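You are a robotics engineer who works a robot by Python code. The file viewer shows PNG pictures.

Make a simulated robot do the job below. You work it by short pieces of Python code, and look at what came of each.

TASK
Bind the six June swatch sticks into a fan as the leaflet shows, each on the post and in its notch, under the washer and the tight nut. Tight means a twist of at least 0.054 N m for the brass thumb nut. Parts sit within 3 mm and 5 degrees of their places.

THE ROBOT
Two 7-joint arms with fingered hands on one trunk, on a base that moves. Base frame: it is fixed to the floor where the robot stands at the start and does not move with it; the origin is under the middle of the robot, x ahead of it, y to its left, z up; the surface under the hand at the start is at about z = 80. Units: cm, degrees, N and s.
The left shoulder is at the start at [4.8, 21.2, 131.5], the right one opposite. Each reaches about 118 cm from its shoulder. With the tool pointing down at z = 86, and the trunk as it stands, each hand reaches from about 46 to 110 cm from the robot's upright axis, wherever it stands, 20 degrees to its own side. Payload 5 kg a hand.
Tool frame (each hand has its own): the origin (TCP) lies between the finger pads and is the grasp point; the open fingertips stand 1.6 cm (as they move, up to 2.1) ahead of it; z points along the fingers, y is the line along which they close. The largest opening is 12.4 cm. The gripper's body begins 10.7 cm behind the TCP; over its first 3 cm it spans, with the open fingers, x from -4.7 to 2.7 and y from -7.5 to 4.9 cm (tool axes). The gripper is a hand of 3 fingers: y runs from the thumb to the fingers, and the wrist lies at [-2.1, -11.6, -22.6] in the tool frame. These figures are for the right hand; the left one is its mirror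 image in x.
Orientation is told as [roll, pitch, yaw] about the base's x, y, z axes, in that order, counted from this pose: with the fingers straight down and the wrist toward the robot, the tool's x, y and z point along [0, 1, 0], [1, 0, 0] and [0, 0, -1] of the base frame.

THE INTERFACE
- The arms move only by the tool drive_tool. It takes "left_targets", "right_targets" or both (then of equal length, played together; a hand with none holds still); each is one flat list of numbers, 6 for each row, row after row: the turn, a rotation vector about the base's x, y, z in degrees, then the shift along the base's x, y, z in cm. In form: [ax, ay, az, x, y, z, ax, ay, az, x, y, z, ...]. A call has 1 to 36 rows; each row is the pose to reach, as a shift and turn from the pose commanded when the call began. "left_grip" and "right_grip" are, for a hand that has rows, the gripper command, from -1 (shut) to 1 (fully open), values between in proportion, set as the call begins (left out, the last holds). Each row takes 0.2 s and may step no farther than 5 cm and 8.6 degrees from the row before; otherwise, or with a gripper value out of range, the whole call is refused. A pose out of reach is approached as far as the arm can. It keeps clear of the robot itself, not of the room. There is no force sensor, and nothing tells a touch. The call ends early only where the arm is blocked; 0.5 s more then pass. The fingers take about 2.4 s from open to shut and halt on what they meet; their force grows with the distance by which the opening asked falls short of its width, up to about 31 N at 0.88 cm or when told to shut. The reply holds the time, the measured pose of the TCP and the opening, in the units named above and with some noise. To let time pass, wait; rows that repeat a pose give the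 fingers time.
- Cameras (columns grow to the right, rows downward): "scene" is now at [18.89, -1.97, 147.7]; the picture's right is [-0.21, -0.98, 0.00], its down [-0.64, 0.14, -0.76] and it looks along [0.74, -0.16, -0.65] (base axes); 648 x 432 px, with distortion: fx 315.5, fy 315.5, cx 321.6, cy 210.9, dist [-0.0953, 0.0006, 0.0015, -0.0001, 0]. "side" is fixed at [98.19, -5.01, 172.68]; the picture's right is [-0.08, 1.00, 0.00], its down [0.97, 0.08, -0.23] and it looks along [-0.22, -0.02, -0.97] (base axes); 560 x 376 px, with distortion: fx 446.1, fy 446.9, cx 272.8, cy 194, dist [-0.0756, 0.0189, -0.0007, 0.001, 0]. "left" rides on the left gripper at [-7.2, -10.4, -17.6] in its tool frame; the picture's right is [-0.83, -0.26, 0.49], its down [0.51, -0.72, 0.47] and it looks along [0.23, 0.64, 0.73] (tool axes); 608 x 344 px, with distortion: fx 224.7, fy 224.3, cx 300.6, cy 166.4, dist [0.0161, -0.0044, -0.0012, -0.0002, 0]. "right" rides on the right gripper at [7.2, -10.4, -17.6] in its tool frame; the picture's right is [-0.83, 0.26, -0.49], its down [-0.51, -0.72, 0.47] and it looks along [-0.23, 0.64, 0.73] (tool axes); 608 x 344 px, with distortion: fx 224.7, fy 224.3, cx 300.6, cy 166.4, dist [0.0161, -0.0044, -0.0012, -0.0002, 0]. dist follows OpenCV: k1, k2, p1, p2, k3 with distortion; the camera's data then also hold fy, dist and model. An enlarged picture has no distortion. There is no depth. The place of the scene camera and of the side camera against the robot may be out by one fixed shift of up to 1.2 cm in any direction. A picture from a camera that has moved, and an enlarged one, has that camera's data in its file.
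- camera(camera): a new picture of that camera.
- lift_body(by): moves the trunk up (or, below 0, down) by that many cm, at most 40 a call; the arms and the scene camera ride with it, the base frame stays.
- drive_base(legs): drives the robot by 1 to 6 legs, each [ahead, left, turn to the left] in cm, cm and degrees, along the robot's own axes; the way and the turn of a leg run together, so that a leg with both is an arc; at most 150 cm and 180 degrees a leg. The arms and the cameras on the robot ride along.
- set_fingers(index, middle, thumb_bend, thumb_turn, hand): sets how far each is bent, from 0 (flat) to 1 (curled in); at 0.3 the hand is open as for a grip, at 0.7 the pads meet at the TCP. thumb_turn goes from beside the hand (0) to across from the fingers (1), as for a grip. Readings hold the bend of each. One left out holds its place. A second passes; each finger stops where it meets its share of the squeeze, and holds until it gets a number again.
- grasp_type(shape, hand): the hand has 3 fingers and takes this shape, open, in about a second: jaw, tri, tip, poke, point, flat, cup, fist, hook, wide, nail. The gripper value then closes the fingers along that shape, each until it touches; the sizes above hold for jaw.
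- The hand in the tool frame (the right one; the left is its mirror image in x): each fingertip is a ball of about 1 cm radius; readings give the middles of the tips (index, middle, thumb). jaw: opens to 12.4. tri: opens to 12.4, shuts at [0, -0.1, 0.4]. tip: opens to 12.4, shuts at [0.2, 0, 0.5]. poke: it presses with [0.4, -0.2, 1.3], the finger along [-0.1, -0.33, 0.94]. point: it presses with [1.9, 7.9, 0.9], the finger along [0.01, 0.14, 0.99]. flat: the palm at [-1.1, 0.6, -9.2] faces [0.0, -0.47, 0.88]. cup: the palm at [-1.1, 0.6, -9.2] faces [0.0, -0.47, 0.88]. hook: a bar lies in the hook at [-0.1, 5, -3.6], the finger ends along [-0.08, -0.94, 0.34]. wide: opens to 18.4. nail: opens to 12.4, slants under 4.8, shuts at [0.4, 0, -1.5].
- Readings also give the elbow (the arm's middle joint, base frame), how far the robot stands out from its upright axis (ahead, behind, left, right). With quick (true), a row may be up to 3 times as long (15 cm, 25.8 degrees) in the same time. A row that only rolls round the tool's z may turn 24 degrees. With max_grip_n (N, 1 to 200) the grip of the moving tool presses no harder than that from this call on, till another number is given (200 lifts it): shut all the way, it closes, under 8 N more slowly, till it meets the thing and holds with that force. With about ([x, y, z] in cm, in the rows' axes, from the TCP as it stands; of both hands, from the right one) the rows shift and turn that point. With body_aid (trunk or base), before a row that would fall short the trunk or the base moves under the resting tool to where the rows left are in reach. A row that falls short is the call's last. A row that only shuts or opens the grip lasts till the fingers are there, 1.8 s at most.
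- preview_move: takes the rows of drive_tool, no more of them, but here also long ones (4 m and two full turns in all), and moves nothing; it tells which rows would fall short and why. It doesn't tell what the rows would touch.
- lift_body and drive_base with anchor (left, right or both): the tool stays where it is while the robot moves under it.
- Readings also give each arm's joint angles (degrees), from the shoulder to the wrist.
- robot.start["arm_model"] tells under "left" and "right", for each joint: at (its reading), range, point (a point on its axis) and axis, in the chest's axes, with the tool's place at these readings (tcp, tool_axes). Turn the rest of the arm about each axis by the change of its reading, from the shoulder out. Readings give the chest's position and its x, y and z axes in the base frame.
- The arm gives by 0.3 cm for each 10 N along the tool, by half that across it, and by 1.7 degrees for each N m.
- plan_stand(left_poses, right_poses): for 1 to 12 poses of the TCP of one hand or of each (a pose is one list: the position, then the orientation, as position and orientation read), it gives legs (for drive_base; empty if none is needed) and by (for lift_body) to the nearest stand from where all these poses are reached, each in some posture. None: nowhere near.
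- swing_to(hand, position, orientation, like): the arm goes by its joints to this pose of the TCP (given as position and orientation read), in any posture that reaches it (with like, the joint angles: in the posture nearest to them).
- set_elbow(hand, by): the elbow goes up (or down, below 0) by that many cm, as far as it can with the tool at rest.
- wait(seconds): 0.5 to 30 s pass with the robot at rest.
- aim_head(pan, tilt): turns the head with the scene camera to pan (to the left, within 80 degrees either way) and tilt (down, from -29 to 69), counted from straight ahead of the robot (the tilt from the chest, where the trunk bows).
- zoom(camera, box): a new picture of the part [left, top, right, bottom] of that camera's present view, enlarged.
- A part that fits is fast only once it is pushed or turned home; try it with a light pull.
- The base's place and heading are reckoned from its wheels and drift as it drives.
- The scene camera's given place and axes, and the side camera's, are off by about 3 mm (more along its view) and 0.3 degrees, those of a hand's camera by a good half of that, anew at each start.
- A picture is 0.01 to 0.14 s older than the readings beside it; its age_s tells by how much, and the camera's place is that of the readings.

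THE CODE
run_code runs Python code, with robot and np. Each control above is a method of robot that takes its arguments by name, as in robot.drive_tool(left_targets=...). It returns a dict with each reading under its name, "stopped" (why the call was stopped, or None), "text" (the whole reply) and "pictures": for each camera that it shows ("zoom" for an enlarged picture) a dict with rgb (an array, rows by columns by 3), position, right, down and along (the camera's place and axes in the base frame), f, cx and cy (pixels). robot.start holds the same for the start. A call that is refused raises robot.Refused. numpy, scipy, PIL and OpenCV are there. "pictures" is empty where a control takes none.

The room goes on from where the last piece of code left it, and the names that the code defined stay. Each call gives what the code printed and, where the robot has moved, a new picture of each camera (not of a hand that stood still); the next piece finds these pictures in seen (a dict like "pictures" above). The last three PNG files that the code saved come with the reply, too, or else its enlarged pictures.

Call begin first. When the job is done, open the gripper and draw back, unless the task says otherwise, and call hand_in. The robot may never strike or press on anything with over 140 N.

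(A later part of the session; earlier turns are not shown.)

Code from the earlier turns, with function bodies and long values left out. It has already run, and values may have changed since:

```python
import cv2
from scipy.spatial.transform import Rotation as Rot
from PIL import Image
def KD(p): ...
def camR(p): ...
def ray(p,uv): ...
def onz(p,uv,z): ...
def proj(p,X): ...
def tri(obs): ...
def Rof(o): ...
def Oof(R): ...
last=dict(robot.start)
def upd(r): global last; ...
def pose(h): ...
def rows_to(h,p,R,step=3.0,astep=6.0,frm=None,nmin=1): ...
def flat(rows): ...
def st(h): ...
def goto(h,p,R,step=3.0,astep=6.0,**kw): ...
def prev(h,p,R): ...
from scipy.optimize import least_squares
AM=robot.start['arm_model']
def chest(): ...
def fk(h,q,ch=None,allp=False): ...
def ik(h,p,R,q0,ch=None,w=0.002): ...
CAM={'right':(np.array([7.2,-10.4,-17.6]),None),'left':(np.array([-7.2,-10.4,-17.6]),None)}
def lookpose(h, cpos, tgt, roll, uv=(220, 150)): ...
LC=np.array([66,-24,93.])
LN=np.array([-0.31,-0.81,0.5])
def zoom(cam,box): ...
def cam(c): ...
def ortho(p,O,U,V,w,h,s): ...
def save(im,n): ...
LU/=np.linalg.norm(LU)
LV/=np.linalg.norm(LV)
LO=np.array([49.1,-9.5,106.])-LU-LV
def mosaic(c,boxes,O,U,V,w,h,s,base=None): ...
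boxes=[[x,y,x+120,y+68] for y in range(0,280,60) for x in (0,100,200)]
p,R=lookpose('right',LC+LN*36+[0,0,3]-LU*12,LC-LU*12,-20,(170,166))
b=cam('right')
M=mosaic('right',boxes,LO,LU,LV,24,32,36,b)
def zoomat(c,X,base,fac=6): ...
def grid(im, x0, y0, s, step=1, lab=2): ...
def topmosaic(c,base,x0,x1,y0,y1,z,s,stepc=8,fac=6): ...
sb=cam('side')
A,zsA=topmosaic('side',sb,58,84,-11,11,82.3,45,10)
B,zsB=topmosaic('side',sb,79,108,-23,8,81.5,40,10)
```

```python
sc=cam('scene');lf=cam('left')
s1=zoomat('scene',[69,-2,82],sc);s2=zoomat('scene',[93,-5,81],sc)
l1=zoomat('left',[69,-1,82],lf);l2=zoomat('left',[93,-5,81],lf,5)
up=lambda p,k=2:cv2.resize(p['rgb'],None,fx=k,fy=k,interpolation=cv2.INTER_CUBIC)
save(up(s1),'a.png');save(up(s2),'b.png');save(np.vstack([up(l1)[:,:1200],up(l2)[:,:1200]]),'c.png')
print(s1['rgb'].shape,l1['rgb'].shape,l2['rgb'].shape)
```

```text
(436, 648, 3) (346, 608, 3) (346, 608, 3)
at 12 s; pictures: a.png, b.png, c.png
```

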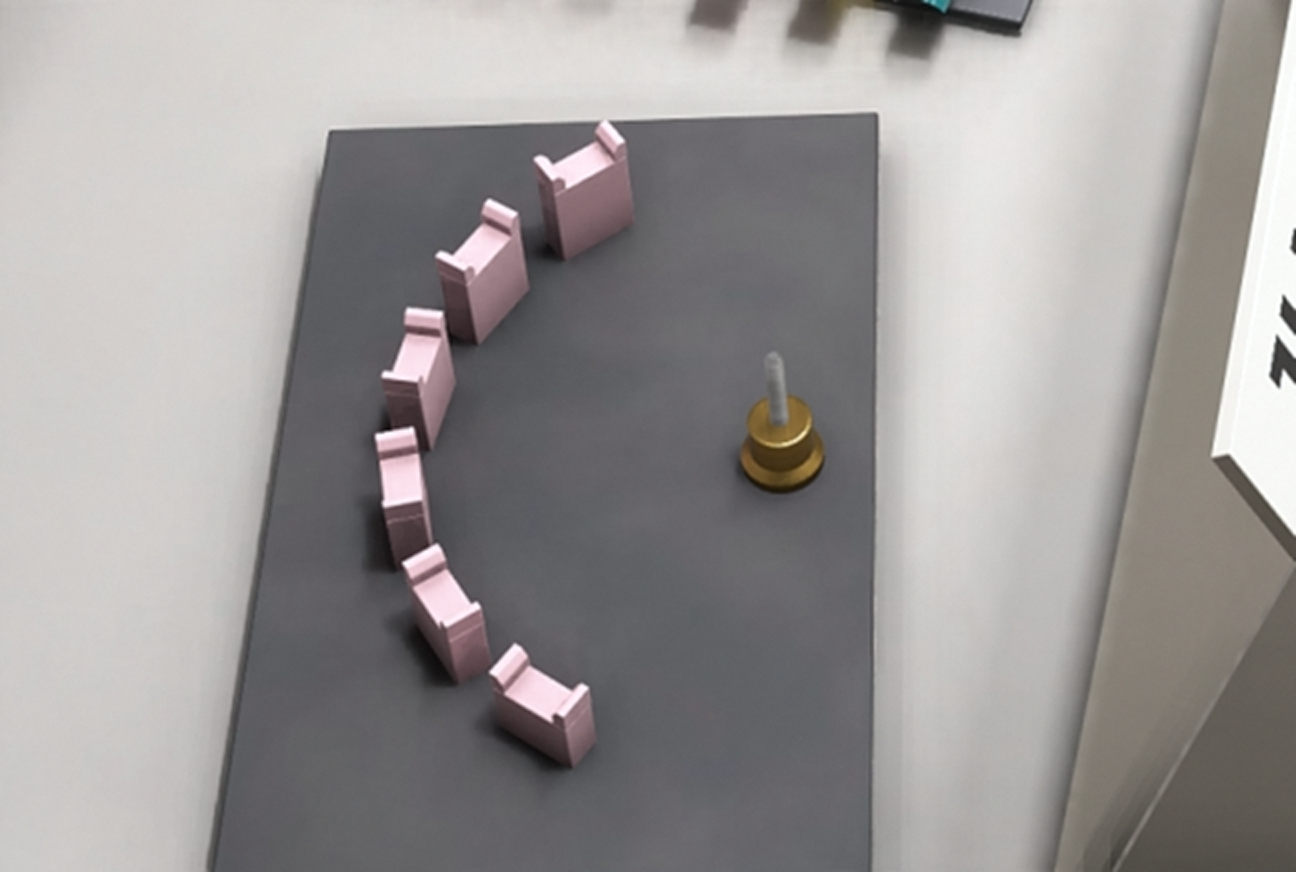

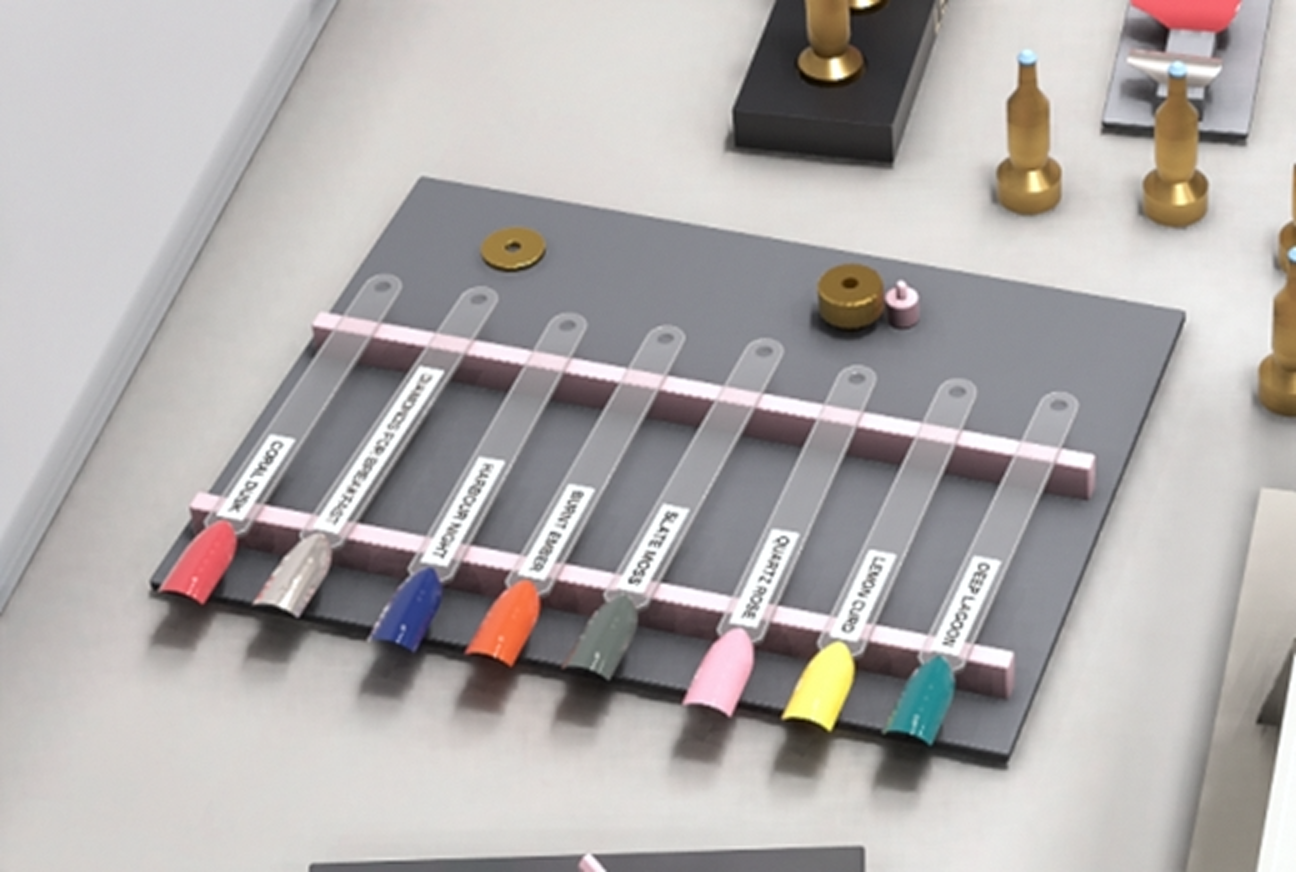

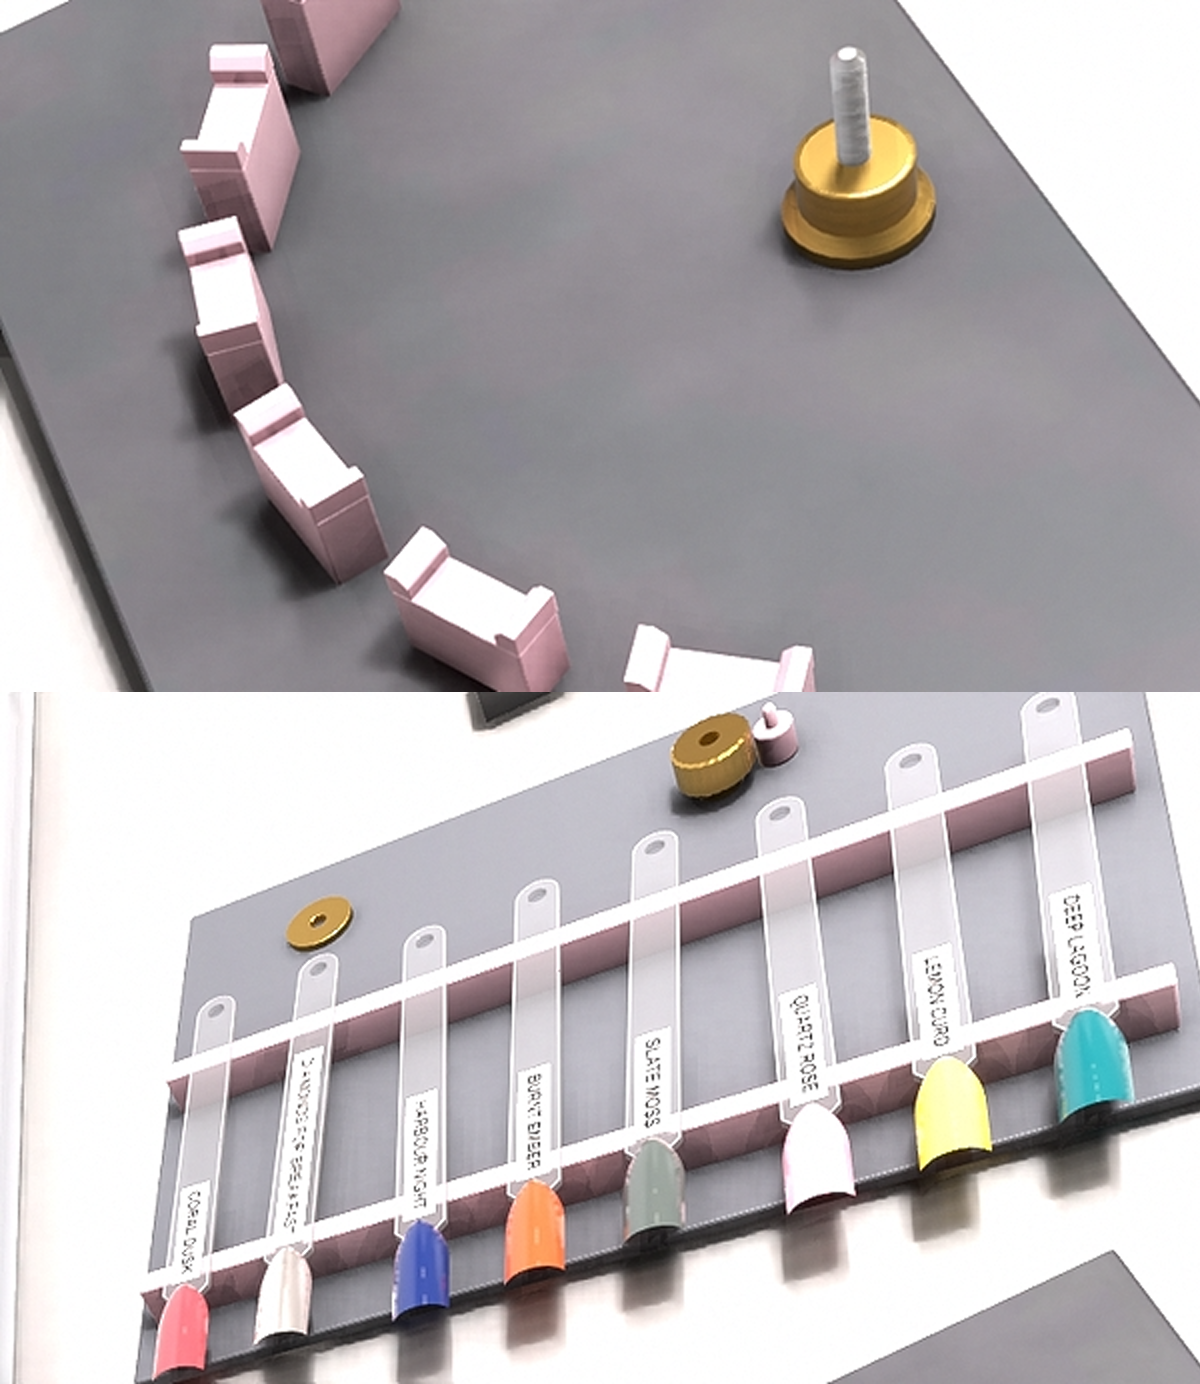

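```python
r=goto('right',[58,-42,112],Rof([0,-30,55]))
def handview(h,c,fac=6,off=(0,0,-1)):
    b=cam(c);P,R=pose(h);return zoomat(c,P+R@np.array(off),b,fac)
ims=[]
for shape in ['tip','nail']:
    upd(robot.grasp_type(shape=shape,hand='right'))
    for g in [-0.6,-0.82]:
        r=upd(robot.drive_tool(right_targets=[0]*6,right_grip=g));r=upd(robot.wait(seconds=0.6))
        print(shape,g,last['right_width'],last['right_fingertips'],last['right_bend'])
        ims.append((handview('right','scene'),handview('right','right',4)))
save(np.vstack([np.hstack([ims[0][0]['rgb'],ims[1][0]['rgb']]),np.hstack([ims[2][0]['rgb'],ims[3][0]['rgb']])]),'a.png')
save(np.vstack([np.hstack([ims[0][1]['rgb'],ims[1][1]['rgb']]),np.hstack([ims[2][1]['rgb'],ims[3][1]['rgb']])]),'b.png')
P,R=pose('right');v=P-cam('scene')['position'];print(R.T@v/np.linalg.norm(v))
```

```text
right [57.71, -42.02, 111.99] [0.1, -29.6, 55.0] w 12.39 q [5.0, 70.8, 22.9, 110.7, 123.6, -55.4, -52.8] elb [4.46, -66.87, 116.66] stopped None t 13.6
tip -0.6 2.09 [[0.22, 2.17, 0.45], [-1.29, -0.43, -5.69], [0.0, -2.28, 0.44]] [0.61, 0.93, 0.64, 1.0]
tip -0.82 1.0 [[0.34, 1.47, 0.53], [-1.29, -0.43, -5.69], [-0.03, -1.67, 0.35]] [0.65, 0.93, 0.67, 1.0]
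nail -0.6 2.48 [[0.49, 2.32, -1.34], [-1.33, -0.41, -5.78], [0.3, -2.32, -1.73]] [0.72, 0.93, 0.5, 1.0]
nail -0.82 1.21 [[0.6, 1.63, -1.51], [-1.33, -0.41, -5.78], [0.28, -1.71, -1.71]] [0.73, 0.93, 0.5, 1.0]
[-0.83 -0.4   0.39]
at 25 s; pictures: scene, right, side, a.png, b.png
```

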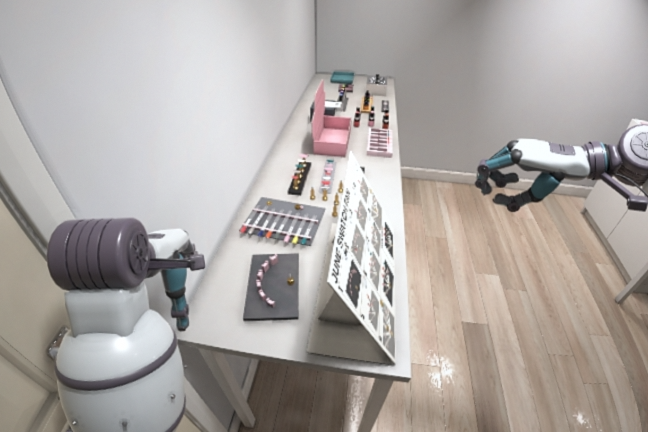

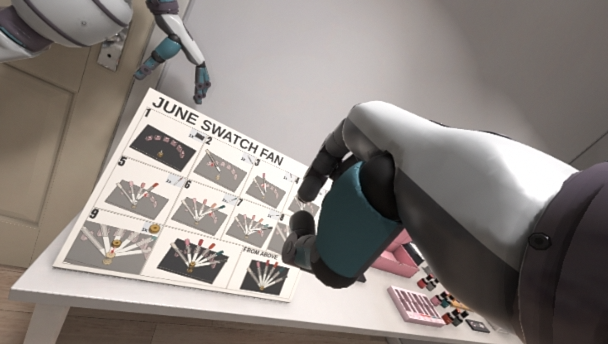

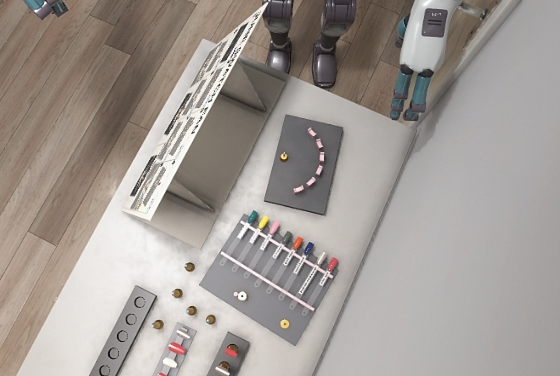

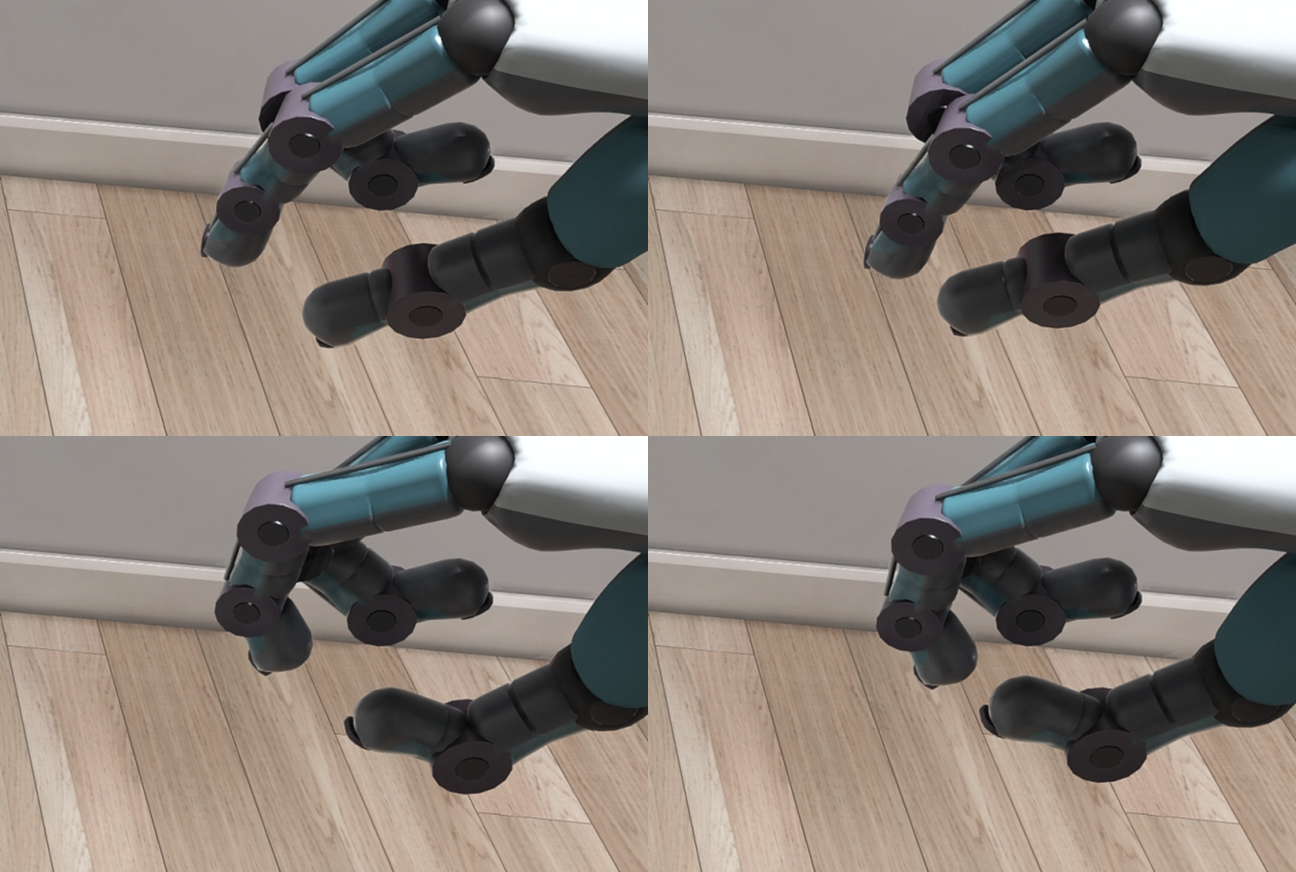

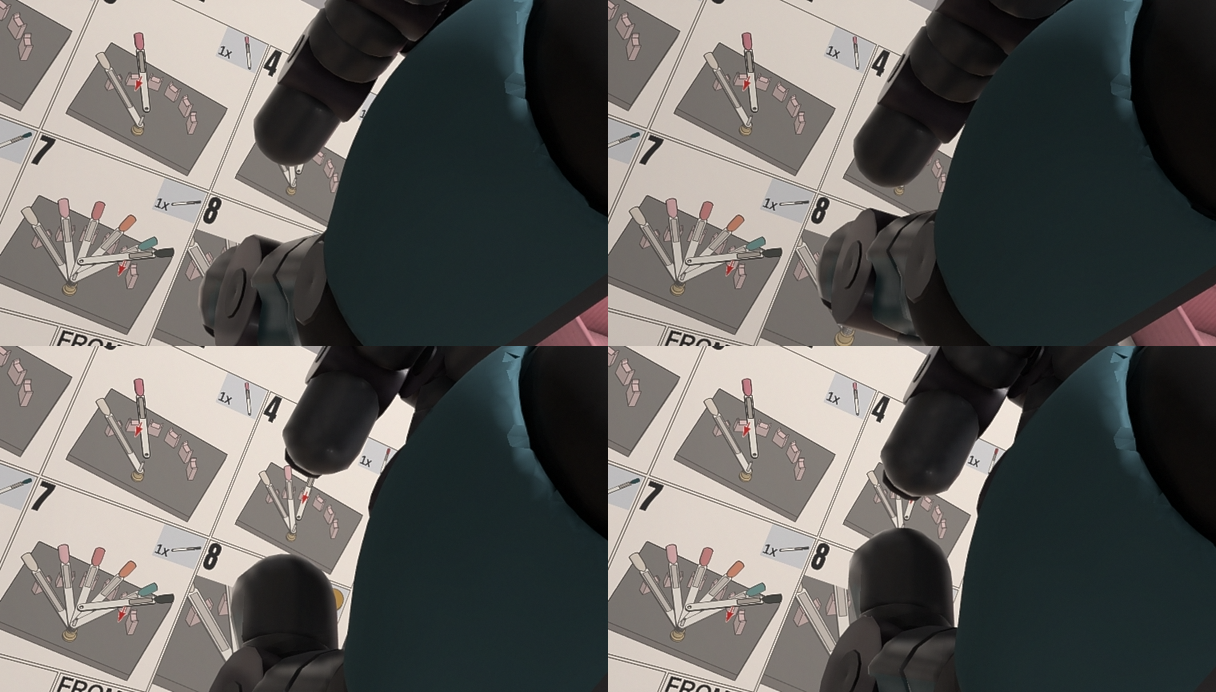

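```python
P,R=pose('right');cp=cam('scene')['position'];P=np.array([56,-40,120.]);v=(P-cp)/np.linalg.norm(P-cp)
ax=np.cross(-R[:,0],v);Rn=Rot.from_rotvec(ax/np.linalg.norm(ax)*np.arccos(-R[:,0]@v)).as_matrix()@R
print(Oof(Rn));r=goto('right',P,Rn)
def profile(h,c,s=70,x=0.3):
    z=handview(h,c);P,R=pose(h)
    im,_=ortho(z,P+R@np.array([x,-4.5,-4]),R[:,1],R[:,2],9,6.5,s)
    for y in range(-4,5): cv2.line(im,(int((y+4.5)*s),0),(int((y+4.5)*s),12),(0,255,0),1)
    for zz in range(-3,3): cv2.line(im,(0,int((zz+4)*s)),(12,int((zz+4)*s)),(0,255,0),1)
    for t in last[h+'_fingertips']: cv2.circle(im,(int((t[1]+4.5)*s),int((t[2]+4)*s)),s,(255,0,0),1)
    return im
ims=[]
for shape in ['nail','tip']:
    upd(robot.grasp_type(shape=shape,hand='right'))
    for g in [-0.82,-1]:
        r=upd(robot.drive_tool(right_targets=[0]*6,right_grip=g,max_grip_n=5));r=upd(robot.wait(seconds=0.6))
        print(shape,g,last['right_width'],last['right_fingertips'],last['right_bend'])
        ims.append(profile('right','scene'))
save(np.vstack([np.hstack(ims[:2]),np.hstack(ims[2:])]),'a.png')
```

```text
[ 30.2  -23.72  31.05]
right [56.12, -40.03, 120.14] [30.1, -23.7, 30.9] w 1.21 q [0.3, 77.6, 30.3, 111.2, 130.8, -55.1, -21.9] elb [5.19, -68.21, 122.27] stopped None t 26.6
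nail -0.82 1.17 [[0.48, 1.56, -1.55], [-1.27, -0.5, -5.77], [0.33, -1.71, -1.74]] [0.73, 0.93, 0.5, 1.0]
nail -1 0.02 [[0.68, 0.57, -1.42], [-1.3, -0.51, -6.62], [0.32, -0.98, -1.77]] [0.76, 0.98, 0.54, 1.0]
tip -0.82 1.17 [[0.28, 1.52, 0.5], [-1.26, -0.39, -5.73], [0.05, -1.62, 0.43]] [0.66, 0.93, 0.67, 1.0]
tip -1 0.0 [[0.45, 0.74, 0.6], [-1.23, -0.45, -6.08], [-0.02, -0.9, 0.38]] [0.67, 0.95, 0.7, 1.0]
at 39 s; pictures: scene, right, side, a.png
```

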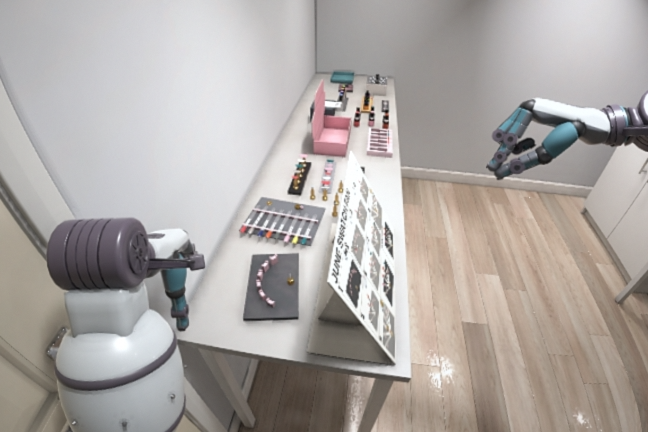

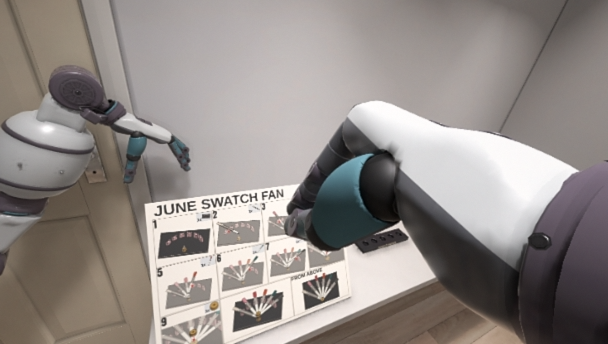

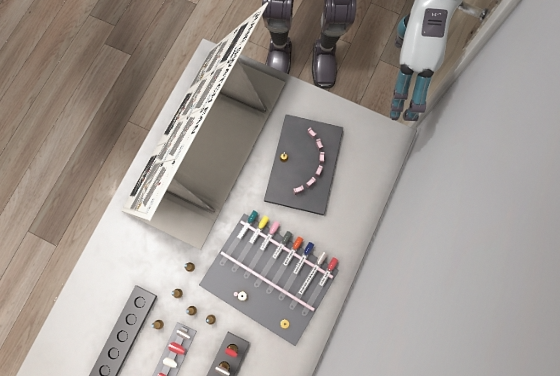

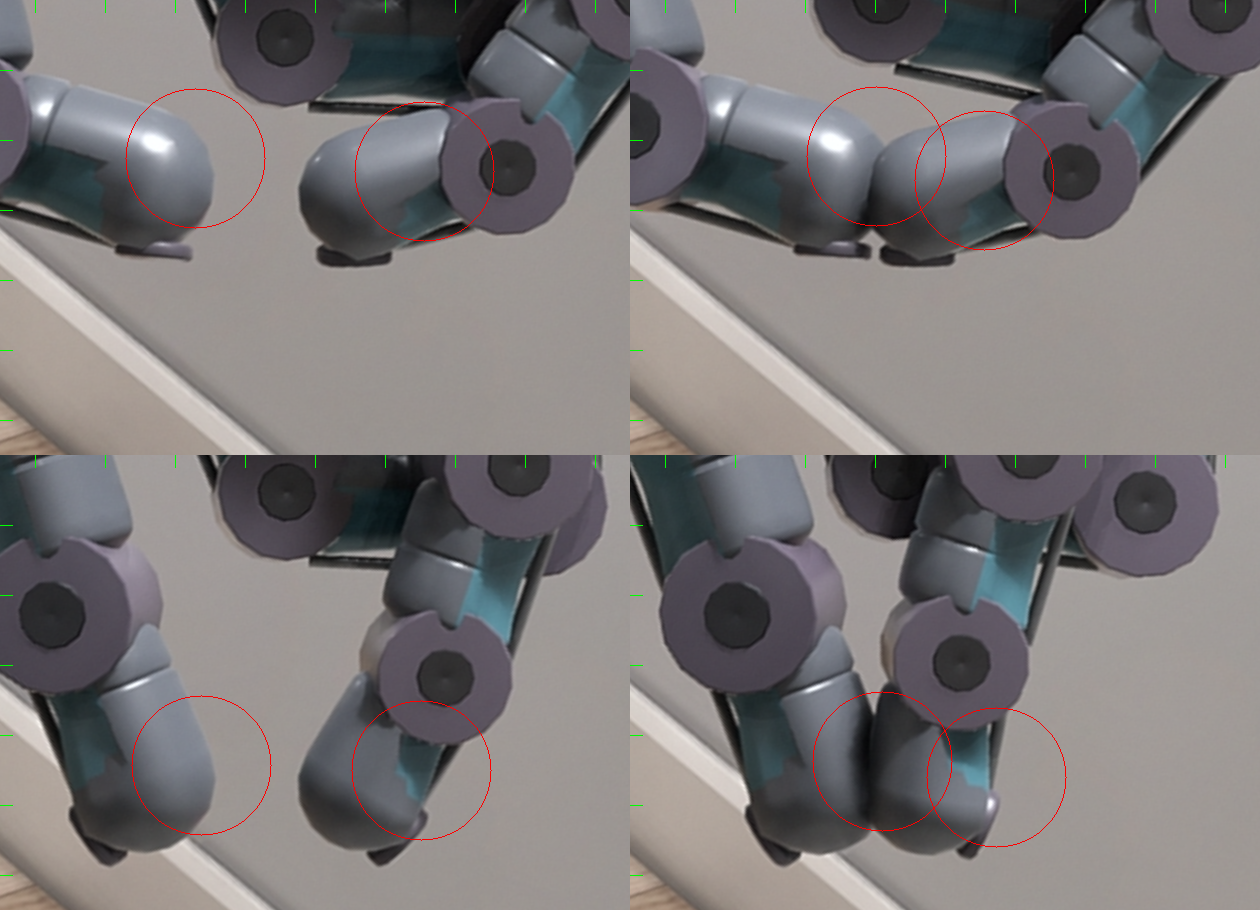

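```python
UU=np.array([0.934,-0.357,0]);VV=np.array([0.357,0.934,0])
def dirv(a): return np.array([np.cos(np.radians(a)),np.sin(np.radians(a)),0])
holes={'coral':(100.85,1.45),'diam':(99.8,-1.1),'harb':(98.2,-3.37),'ember':(97.1,-5.9),'slate':(96.05,-8.45),'quartz':(94.45,-10.72),'lemon':(93.38,-13.28),'teal':(92.3,-15.82)}
LT0=np.array([49.1,-9.5,106.]);LLEN=42.2
def dleaf(X):
    d=X-LT0;a=np.clip(d@LU,0,LLEN);b=np.clip(d@LV,0,30);return np.linalg.norm(d-a*LU-b*LV)
def dwall(X): return 43.6-X@VV
def clear(h,q,ch=None):
    P,R,pts=fk(h,q,ch,True);el,w=pts[3],pts[5];f=(el-w)/np.linalg.norm(el-w)
    sph=[(w,5.0),(w+f*6,5.2)]+[(w+f*t,6.8) for t in (12,18,24,30,36,44)]+[(P+R@CAM[h][0],2.5),(pts[6],3.8)]
    return min(dleaf(c)-r for c,r in sph),min(dwall(c)-r for c,r in sph),w
q=np.array(last['left_joint angles'])
for n,(x,y) in holes.items():
    p=np.array([x,y,81.3])+5.3*dirv(153);q,e=ik('left',p,Rof([0,0,63]),q);print(n,q.round(),round(e,2),clear('left',q),fk('left',q,None,True)[2][3])
for th in [137,115,93,71,49,27]:
    p=np.array([69.15,-4.9,82.5])+5.3*dirv(th);q,e=ik('left',p,Rof([0,0,th-90]),q);print(th,q.round(),round(e,2),clear('left',q),fk('left',q,None,True)[2][3])
```

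```text
coral [ 87. -15. -22.  11. -23. -76.  91.] 0.08 (np.float64(10.517854506435274), np.float64(9.876186288453532), array([ 88.87,  -5.45, 103.87])) [ 48.42   7.56 116.44]
diam [ 85. -16. -22.  14. -24. -78.  92.] 0.0 (np.float64(8.282477267009615), np.float64(12.634739233831539), array([ 87.92,  -8.04, 103.85])) [ 47.69   6.63 115.25]
harb [ 80. -16. -23.  24. -25. -84.  91.] 0.0 (np.float64(6.149949396029057), np.float64(14.113488397149347), array([ 86.32, -10.31, 103.85])) [ 46.12   6.67 111.52]
ember [ 79. -18. -24.  24. -25. -85.  92.] 0.0 (np.float64(3.767266994539173), np.float64(15.50311739199407), array([ 85.22, -12.84, 103.85])) [ 45.53   5.42 111.27]
slate [ 79. -19. -24.  24. -26. -86.  93.] 0.0 (np.float64(1.3532866310379772), np.float64(17.00059678026653), array([ 84.17, -15.39, 103.85])) [ 45.07   4.   111.5 ]
quartz [ 77. -20. -25.  27. -26. -89.  94.] 0.0 (np.float64(-0.892170883379289), np.float64(18.11980490354586), array([ 82.57, -17.66, 103.85])) [ 43.99   3.23 110.08]
lemon [ 78. -21. -31.  26. -20. -89.  97.] 0.0 (np.float64(-3.153386988444977), np.float64(18.977949631197426), array([ 81.5 , -20.22, 103.85])) [ 44.01   2.32 110.92]
teal [ 81. -21. -46.  23.  -6. -90. 102.] 0.0 (np.float64(-5.2837757148495665), np.float64(19.451738674424465), array([ 80.41, -22.76, 103.85])) [ 44.45   1.66 112.46]
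137 [  44.    3.  -41.  100.  -21. -113.   77.] 0.0 (np.float64(-1.3489101149556988), np.float64(7.586314241580323), array([ 55.81,  -8.29, 105.05])) [26.98 21.09 88.69]
115 [  44.   10.  -42.  105.  -10. -101.   63.] 0.0 (np.float64(2.837522378116242), np.float64(1.7334584427409014), array([ 55.51,  -3.05, 105.05])) [27.29 27.25 89.28]
93 [ 47.  16. -43. 105.   4. -88.  47.] 0.0 (np.float64(5.276941595821692), np.float64(-3.5092420247986267), array([ 57.2 ,   1.92, 105.05])) [28.35 32.46 90.97]
71 [ 50.  21. -43. 102.  20. -76.  28.] 0.0 (np.float64(8.462603830637434), np.float64(-7.561845605905016), array([ 60.63,   5.9 , 105.05])) [30.31 36.04 93.39]
49 [ 55.  23. -44.  96.  38. -69.   4.] 0.0 (np.float64(12.005573724060682), np.float64(-9.699817842372855), array([ 65.29,   8.31, 105.05])) [33.04 37.27 95.91]
27 [ 60.  21. -45.  87.  55. -68. -23.] 0.0 (np.float64(15.490505647909409), np.float64(-9.458138204472927), array([ 70.52,   8.79, 105.05])) [36.14 35.81 97.93]
at 39 s; pictures: none, as the robot has not moved
```

```python
def axes_world(h,q,ch=None):
    m=AM[h]; R=np.eye(3); out=[]
    for i in range(7):
        a=np.array(m['axis'][i]);a=a/np.linalg.norm(a);out.append(R@a)
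        R=R@Rot.from_rotvec(a*np.radians(q[i]-m['at'][i])).as_matrix()
    c,C=ch if ch is not None else chest()
    return np.array([C@a for a in out])
def drawarm(p,h,k=2):
    im=up(p,k).copy();q=last[h+'_joint angles'];P,R,pts=fk(h,q,None,True);ax=axes_world(h,q)
    w=pts[5];f=(pts[3]-w)/np.linalg.norm(pts[3]-w)
    def pl(X,c):
        uv=proj(p,X)*k+(k-1)/2
        cv2.polylines(im,[uv.astype(np.int32)],False,c,1)
    for s in (-5,5):
        e1=np.cross(ax[5],f);e1/=np.linalg.norm(e1);e2=np.cross(ax[5],e1)
        pl([w+ax[5]*s+4*(e1*np.cos(t)+e2*np.sin(t)) for t in np.linspace(0,6.3,40)],(0,255,0))
    for t0 in (6,12,18,24):
        e1=np.cross(f,[0,0,1.]);e1/=np.linalg.norm(e1);e2=np.cross(f,e1)
        pl([w+f*t0+6.5*(e1*np.cos(t)+e2*np.sin(t)) for t in np.linspace(0,6.3,40)],(255,0,0))
    return im
rb=cam('right');zr=zoom('right',[0,0,300,200]);save(drawarm(zr,'left'),'a.png')
sc=cam('scene');zs=zoom('scene',[0,190,330,432]);save(drawarm(zs,'left'),'b.png')
```

```text
at 41 s; pictures: a.png, b.png
```

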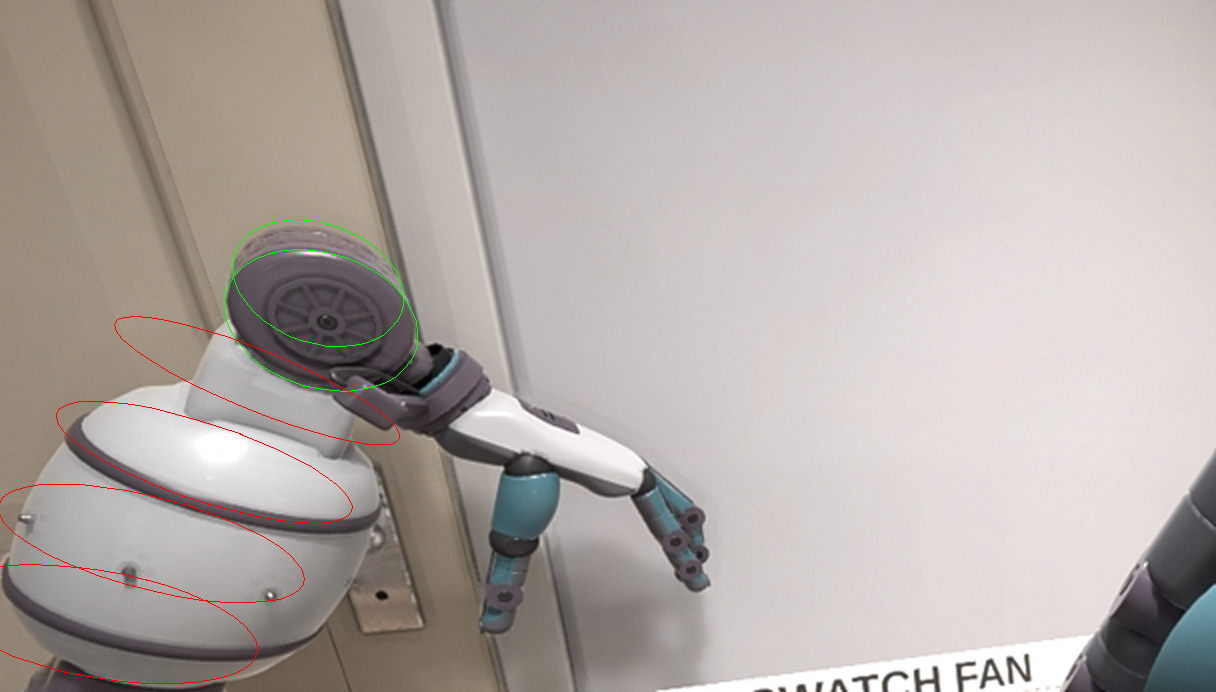

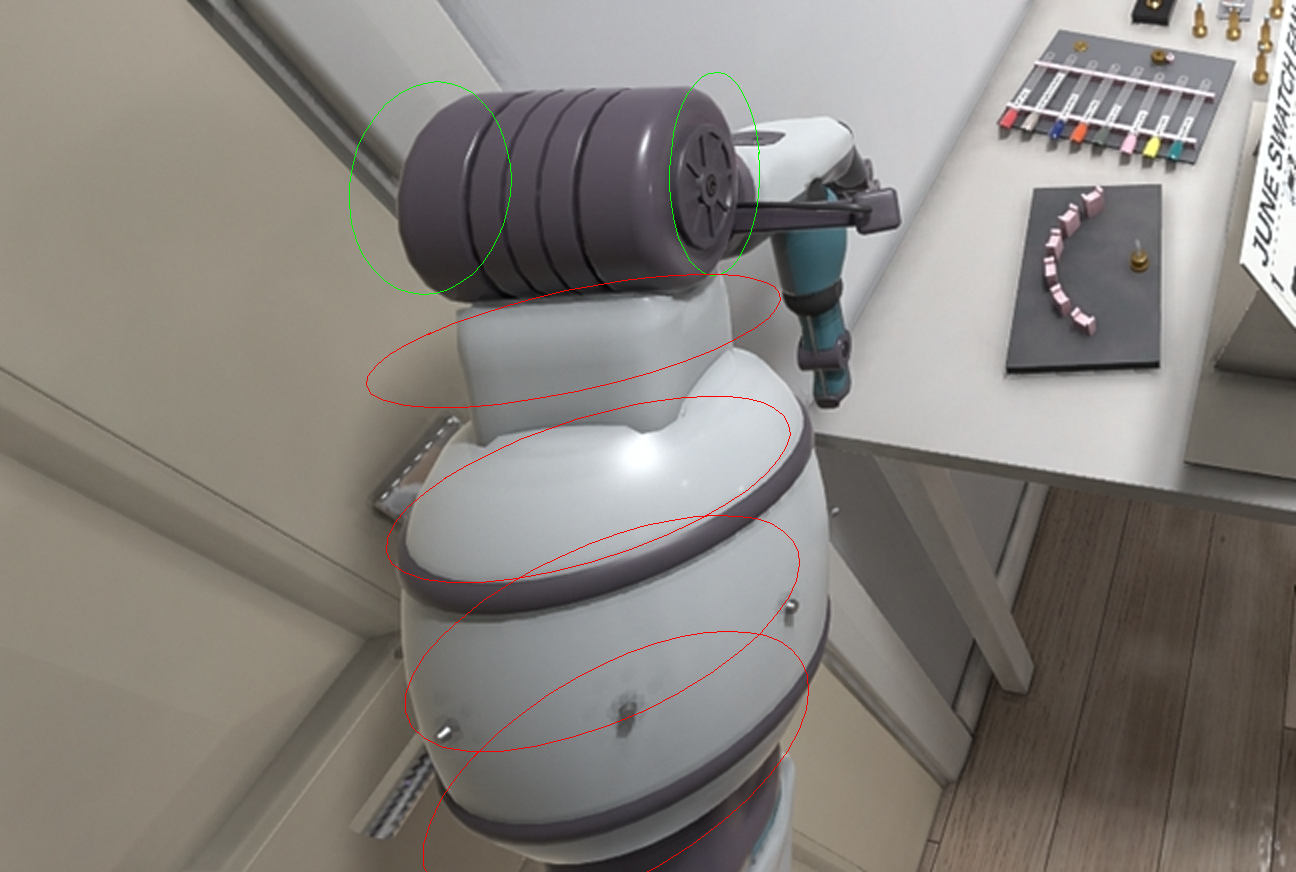

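```python
def onv(p,uv,v0):
    o,d=ray(p,uv);return o+d*(v0-o@VV)/(d@VV)
uvz=lambda X:np.array([X@UU,X@VV,X[2]])
print('plate',uvz(onv(zr,(385/2,545/2),44)),uvz(onv(zs,(400/2,490/2),44)),tri([(zr,(378/2,540/2)),(zs,(400/2,505/2))]))
def armpts(h,q,ch=None):
    P,R,pts=fk(h,q,ch,True);ax=axes_world(h,q,ch);w=pts[5]
    f=ax[4]*np.sign(ax[4]@(pts[3]-w));a=ax[5];e=np.cross(a,f);T=np.linspace(0,2*np.pi,24,endpoint=False)
    out=[w+a*s+r*(f*np.cos(t)+e*np.sin(t)) for s,r in((-4.9,3),(-4,4),(0,4),(4,4),(4.9,3)) for t in T]
    out+=[w+f*d+a*sa*4.5+e*se*3.3 for d in (4,8) for sa in(-1,0,1) for se in (-1,0,1)]
    out+=[w+f*d+r*(a*np.cos(t)+e*np.sin(t)) for d,r in((9,5.8),(11.5,7.2),(16,7.8),(21,7.3),(24,6),(30,6),(36,6.5)) for t in T]
    for c,r in((pts[3],7.5),(P+R@CAM[h][0],2.0),(pts[6],3.6),((pts[3]+pts[1])/2,7.5)):
        out+=[c+r*np.array(d)/np.linalg.norm(d) for d in [VV,-VV,[0,0,-1],-VV+[0,0,-1]]]
    return np.array(out),pts
LNn=np.cross(LU,LV);LNn*=np.sign(LNn[2])
def dleafs(X):
    d=X-LT0;a=d@LU;b=d@LV;n=d@LNn
    ea=a-np.clip(a,0,LLEN);eb=b-np.clip(b,0,30)
    dist=np.sqrt(ea**2+eb**2+n**2)
    return np.where((ea==0)&(eb==0)&(n>0)&(n<8),-np.minimum(n,b),dist)
def clear(h,q,ch=None):
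    X,pts=armpts(h,q,ch);return round(float(dleafs(X).min()),1),round(float((43.6-X@VV).min()),1),uvz(pts[3]).round(1)
def ik_el(h,p,R,q0,vel,ch=None):
    rg=np.array(AM[h]['range']);q0=np.clip(q0,rg[:,0]+2.1,rg[:,1]-2.1)
    def f(q):
        P,RR,pts=fk(h,q,ch,True); return np.r_[P-p,Rot.from_matrix(RR@R.T).as_rotvec()*30,0.02*(pts[3]@VV-vel),0.0002*(q-q0)]
    s=least_squares(f,q0,bounds=(rg[:,0]+2,rg[:,1]-2),max_nfev=80); return s.x,np.linalg.norm(s.fun[:6])
c0,C0=chest()
for dx in (0,4):
  for vel in (21,28):
    ch=(c0+UU*dx,C0);print('dx',dx,'vel',vel);q=np.array(last['left_joint angles'])
    for n in ['coral','ember','slate','quartz']:
        x,y=holes[n];p=np.array([x,y,81.3])+5.3*dirv(153);q,e=ik_el('left',p,Rof([0,0,63]),q,vel,ch);print(' ',n,q.round(),round(e,2),clear('left',q,ch))
    for th in [137,115,71,27]:
        p=np.array([69.15,-4.9,82.0])+5.3*dirv(th);q,e=ik_el('left',p,Rof([0,0,th-90]),q,vel,ch);print(' ',th,q.round(),round(e,2),clear('left',q,ch))
```

```text
plate [ 32.87  44.   101.18] [ 29.55  44.   107.85] (array([46.89, 36.68, 99.31]), array([0.69, 0.69]))
dx 0 vel 21
  coral [ 87. -18.   9.   9. -53. -73.  89.] 0.08 (9.1, 10.1, array([ 42.7,  24.2, 116.9]))
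  ember [ 79. -18. -20.  24. -29. -85.  91.] 0.0 (3.2, 14.9, array([ 40.6,  21. , 111.2]))
  slate [ 80. -17. -35.  24. -14. -87.  96.] 0.0 (1.8, 14.8, array([ 40.9,  21. , 111.9]))
  quartz [ 79. -17. -43.  27.  -8. -90.  98.] 0.0 (-0.3, 14.8, array([ 40.4,  21. , 110.9]))
  137 [  37.   -6.  -31.  100.  -34. -107.   66.] 0.0 (-1.4, 14.8, array([15.4, 21. , 87. ]))
  115 [ 34.  -6. -26. 104. -27. -94.  43.] 0.0 (2.7, 14.8, array([12.9, 21. , 86. ]))
  71 [ 35.  -7. -12. 102.   0. -82.  -6.] 0.0 (9.5, 10.9, array([14.5, 21. , 86.6]))
  27 [ 45. -11.  -2.  87.  21. -92. -53.] 0.0 (13.9, 4.5, array([22.5, 21. , 90.7]))
dx 0 vel 28
  coral [ 87. -18.  10.   9. -55. -73.  89.] 0.08 (9.1, 10.1, array([ 42.8,  24.2, 117.2]))
  ember [ 89. -21. -28.   4. -18. -76.  97.] 0.58 (3.0, 15.7, array([ 43.2,  19.2, 118.7]))
  slate [ 91. -12. -95.  24.  47. -83. 108.] 0.01 (2.1, 11.7, array([ 42.6,  24.4, 116.7]))
  quartz [ 92. -12. -96.  27.  48. -85. 111.] 0.01 (-0.2, 11.6, array([ 42.6,  24.5, 116.8]))
  137 [ 125.   -3. -145.  100.   74.  -65.  155.] 0.0 (-0.3, 2.0, array([ 42.3,  34.1, 140.9]))
  115 [ 124.    4. -145.  104.   56.  -59.  143.] 0.01 (3.6, -3.4, array([ 40.5,  39.5, 140.6]))
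  71 [ 123.   15. -145.  102.   31.  -34.  113.] 0.01 (9.5, -11.7, array([ 36.3,  47.8, 139.3]))
  27 [ 121.   15. -145.   87.  -20.    5.  126.] 0.01 (16.3, -11.6, array([ 36.7,  47.7, 137.4]))
dx 4 vel 21
  coral [ 70. -18.   1.  42. -48. -84.  77.] 0.0 (7.0, 10.1, array([ 41.1,  21. , 105. ]))
  ember [ 68. -16. -18.  45. -34. -93.  85.] 0.0 (3.7, 14.8, array([ 40. ,  21. , 103.3]))
  slate [ 68. -16. -24.  45. -29. -95.  88.] 0.0 (1.9, 14.8, array([ 40.1,  21. , 103.5]))
  quartz [ 68. -15. -30.  47. -24. -98.  91.] 0.0 (-0.4, 14.8, array([ 39.9,  21. , 103.2]))
  137 [  33.   -5.  -32.  106.  -35. -108.   65.] 0.0 (-1.4, 14.8, array([16. , 21. , 85.7]))
  115 [ 30.  -4. -26. 110. -27. -95.  43.] 0.0 (2.7, 14.8, array([13.4, 21. , 84.9]))
  71 [ 31.  -6. -13. 108.   1. -83.  -6.] 0.0 (9.5, 10.9, array([15. , 21. , 85.4]))
  27 [ 41. -10.  -3.  94.  23. -94. -52.] 0.0 (14.2, 4.5, array([23.2, 21. , 88.8]))
dx 4 vel 28
  coral [ 72.  -8. -28.  42. -20. -90.  86.] 0.0 (11.3, 8.1, array([ 40.8,  28. , 105.3]))
  ember [ 73.  -7. -45.  45.  -5. -97.  96.] 0.0 (4.5, 8.1, array([ 40.9,  28. , 105.5]))
  slate [ 75.  -7. -53.  45.   2. -98. 100.] 0.0 (2.0, 8.1, array([ 41.6,  28. , 106.6]))
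  quartz [  76.   -7.  -58.   47.    7. -100.  104.] 0.0 (-0.3, 8.1, array([ 41.9,  28. , 107. ]))
  137 [  75.   23.  -84.  106.   26. -113.  122.] 0.01 (-0.7, -13.0, array([ 30.6,  49.1, 105.5]))
  115 [ 34.   4. -33. 110. -20. -99.  52.] 0.0 (2.8, 8.1, array([14.4, 28. , 85.7]))
  71 [ 34.   3. -20. 108.   6. -83.   3.] 0.0 (9.5, 8.1, array([14.4, 28. , 85.7]))
  27 [ 42.  -1. -12.  94.  32. -90. -43.] 0.0 (16.3, 4.3, array([21.8, 28. , 88.5]))
at 41 s; pictures: none, as the robot has not moved
```

```python
r=goto('right',[52,-44,120],Rof([10,-20,25]),right_grip=0)
r=upd(robot.drive_base(legs=[[4.6,-2.2,0]]))
r=upd(robot.grasp_type(shape='nail',hand='left'))
r=upd(robot.drive_tool(left_targets=[0]*6,left_grip=-0.82,max_grip_n=5))
print(r['text'])
```

```text
right [52.05, -44.08, 119.88] [9.9, -19.8, 24.9] w 6.07 q [-8.8, 67.7, 50.8, 124.7, 99.3, -61.8, -4.6] elb [-0.6, -66.47, 116.5] stopped None t 44.6
t: 50.1
left_position: [62.72, 13.26, 99.54]
left_orientation: [0.0, 0.0, 0.0]
left_width: 1.25
left_shape: nail
left_bend: [0.73, 0.93, 0.5, 1.0]
left_fingertips: [[-0.6, 1.63, -1.35], [1.26, -0.37, -5.59], [-0.29, -1.65, -1.72]]
left_joint angles: [35.0, 1.6, -6.1, 134.0, -0.8, -112.4, 6.0]
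left_elbow: [25.81, 20.15, 86.1]
right_position: [56.6, -46.2, 119.9]
right_orientation: [9.9, -19.8, 25.0]
right_width: 6.13
right_shape: tip
right_bend: [0.49, 0.93, 0.51, 1.0]
right_fingertips: [[0.04, 4.0, 0.51], [-1.37, -0.37, -5.71], [-0.04, -4.13, 0.41]]
right_joint angles: [-8.8, 67.8, 50.8, 124.7, 99.4, -61.8, -4.7]
right_elbow: [4.05, -68.9, 116.43]
left joints allow a turn about the tool's z of: [240.0, -70.0]
trunk travel left (down, up): [-50.0, 6.4]
robot x, y, heading: [4.68, -2.5, 0.1]
stands out: [65.1, 26.0, 28.4, 74.8]
chest position: [7.63, -2.18, 132.01]
chest axes: [[0.9422, 0.0003, -0.3351], [-0.0003, 1.0, 0.0], [0.3351, 0.0001, 0.9422]]
head pan, tilt: [-12.2, 40.9]
at 50 s; pictures: scene, right, left, side
```

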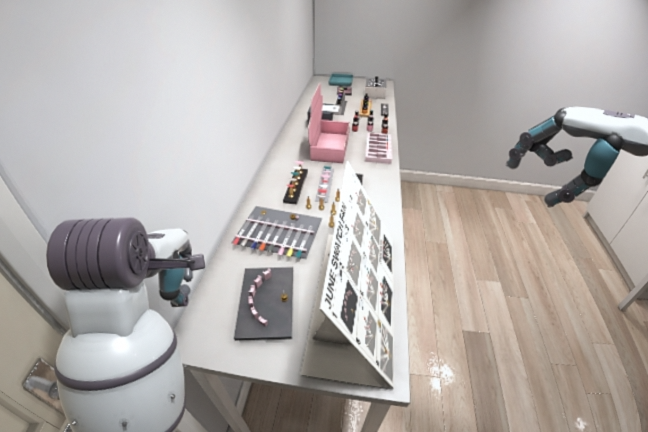

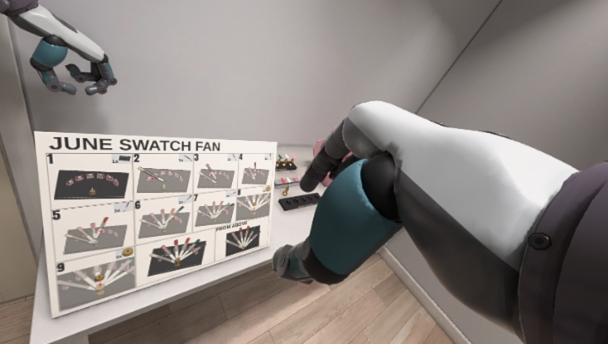

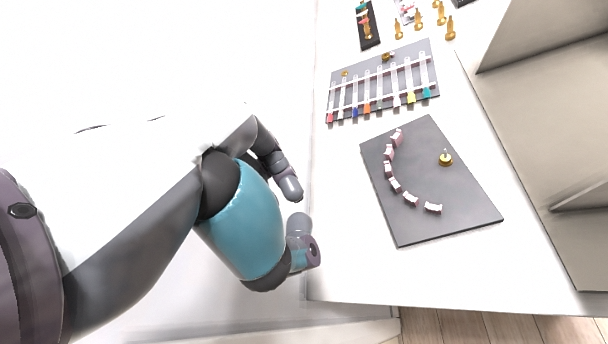

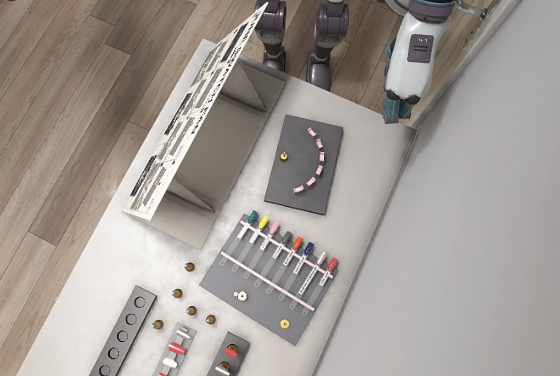

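```python
HANDLE=np.array([32*UU+41*VV+[0,0,101],25*UU+39*VV+[0,0,101],20*UU+39*VV+[0,0,101]])
def clear(h,q,ch=None):
    X,pts=armpts(h,q,ch);dh=min(np.linalg.norm(X-c,axis=1).min() for c in HANDLE)-2
    return round(float(dleafs(X).min()),1),round(float((43.6-X@VV).min()),1),round(float(dh),1),uvz(pts[3]).round(1)
def simpath(h,p,R):
    p0,Ra=pose(h);q=np.array(last[h+'_joint angles']);m=[99,99,99];emax=0
    for row in rows_to(h,p,R,4,10):
        q,e=ik(h,p0+row[3:],Rot.from_rotvec(row[:3],degrees=True).as_matrix()@Ra,q);c=clear(h,q);m=np.minimum(m,c[:3]);emax=max(emax,e)
    return m,round(emax,2),q.round()
def L(p,o,step=2.5,astep=5,minleaf=1.0,**kw):
    R=Rof(o) if np.ndim(o)==1 else o
    m,e,q=simpath('left',p,R)
    assert m[0]>=minleaf and m[1]>1.5 and m[2]>1 and e<0.5,(m,e,q)
    r=goto('left',p,R,step,astep,**kw);print('   clear',clear('left',last['left_joint angles']),'chest',last['chest position']);return r
views=[]
def shoot(c,targets,fac=5,tag=''):
    b=cam(c);zs=[];H,W=b['rgb'].shape[:2]
    for X in targets:
        uv=proj(b,X)[0]
        if 5<uv[0]<W-5 and 5<uv[1]<H-5: zs.append(zoomat(c,X,b,fac))
    v=dict(c=c,base=b,zs=zs,pose=pose('left'),tag=tag);views.append(v);return v
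BT=[[69.1,-4.9,82.5],[63.5,1,82],[69,3,82.5],[75,0,83],[61.5,7.3,81],[81,4.2,81],[79.2,-8.3,81],[59.8,-5.2,81]]
TT=[[93,5.5,81.5],[89,-2,81.5],[87,-7.5,81.5],[85.5,-12,81.5],[100.5,0,81.5],[97,-6,81.5],[93.4,-13.3,81.5],[103.2,-2.2,80.5],[98.4,-11.6,81]]
shoot('side',BT+TT,6);shoot('scene',BT+TT,6)
L([74,6,93],[0,0,0]);shoot('left',BT+TT,4)
L([73,3,93],[0,0,35]);shoot('left',BT+TT,4)
```

```text
left [73.96, 6.08, 93.24] [0.1, 0.1, 0.0] w 1.23 q [44.7, 12.8, -24.2, 114.1, 6.6, -98.0, 27.4] elb [32.22, 28.53, 90.07] stopped None t 51.9
   clear (12.1, -1.8, -0.9, array([20.2, 37.9, 90.2])) chest [7.62, -2.19, 131.98]
Traceback (most recent call last):
  File "code18", line 27, in <module>
    L([73,3,93],[0,0,35]);shoot('left',BT+TT,4)
    ~^^^^^^^^^^^^^^^^^^^^
  File "code18", line 14, in L
    assert m[0]>=minleaf and m[1]>1.5 and m[2]>1 and e<0.5,(m,e,q)
           ^^^^^^^^^^^^^^^^^^^^^^^^^^^^^^^^^^^^^^^^^^^^^^^
AssertionError: (array([7. , 0.2, 0.8]), np.float64(0.0), array([  46.,    2.,  -29.,  110.,  -20., -112.,   52.]))
at 52 s; pictures: scene, left, side, 181_zoom.png, 182_zoom.png, 183_zoom.png
```

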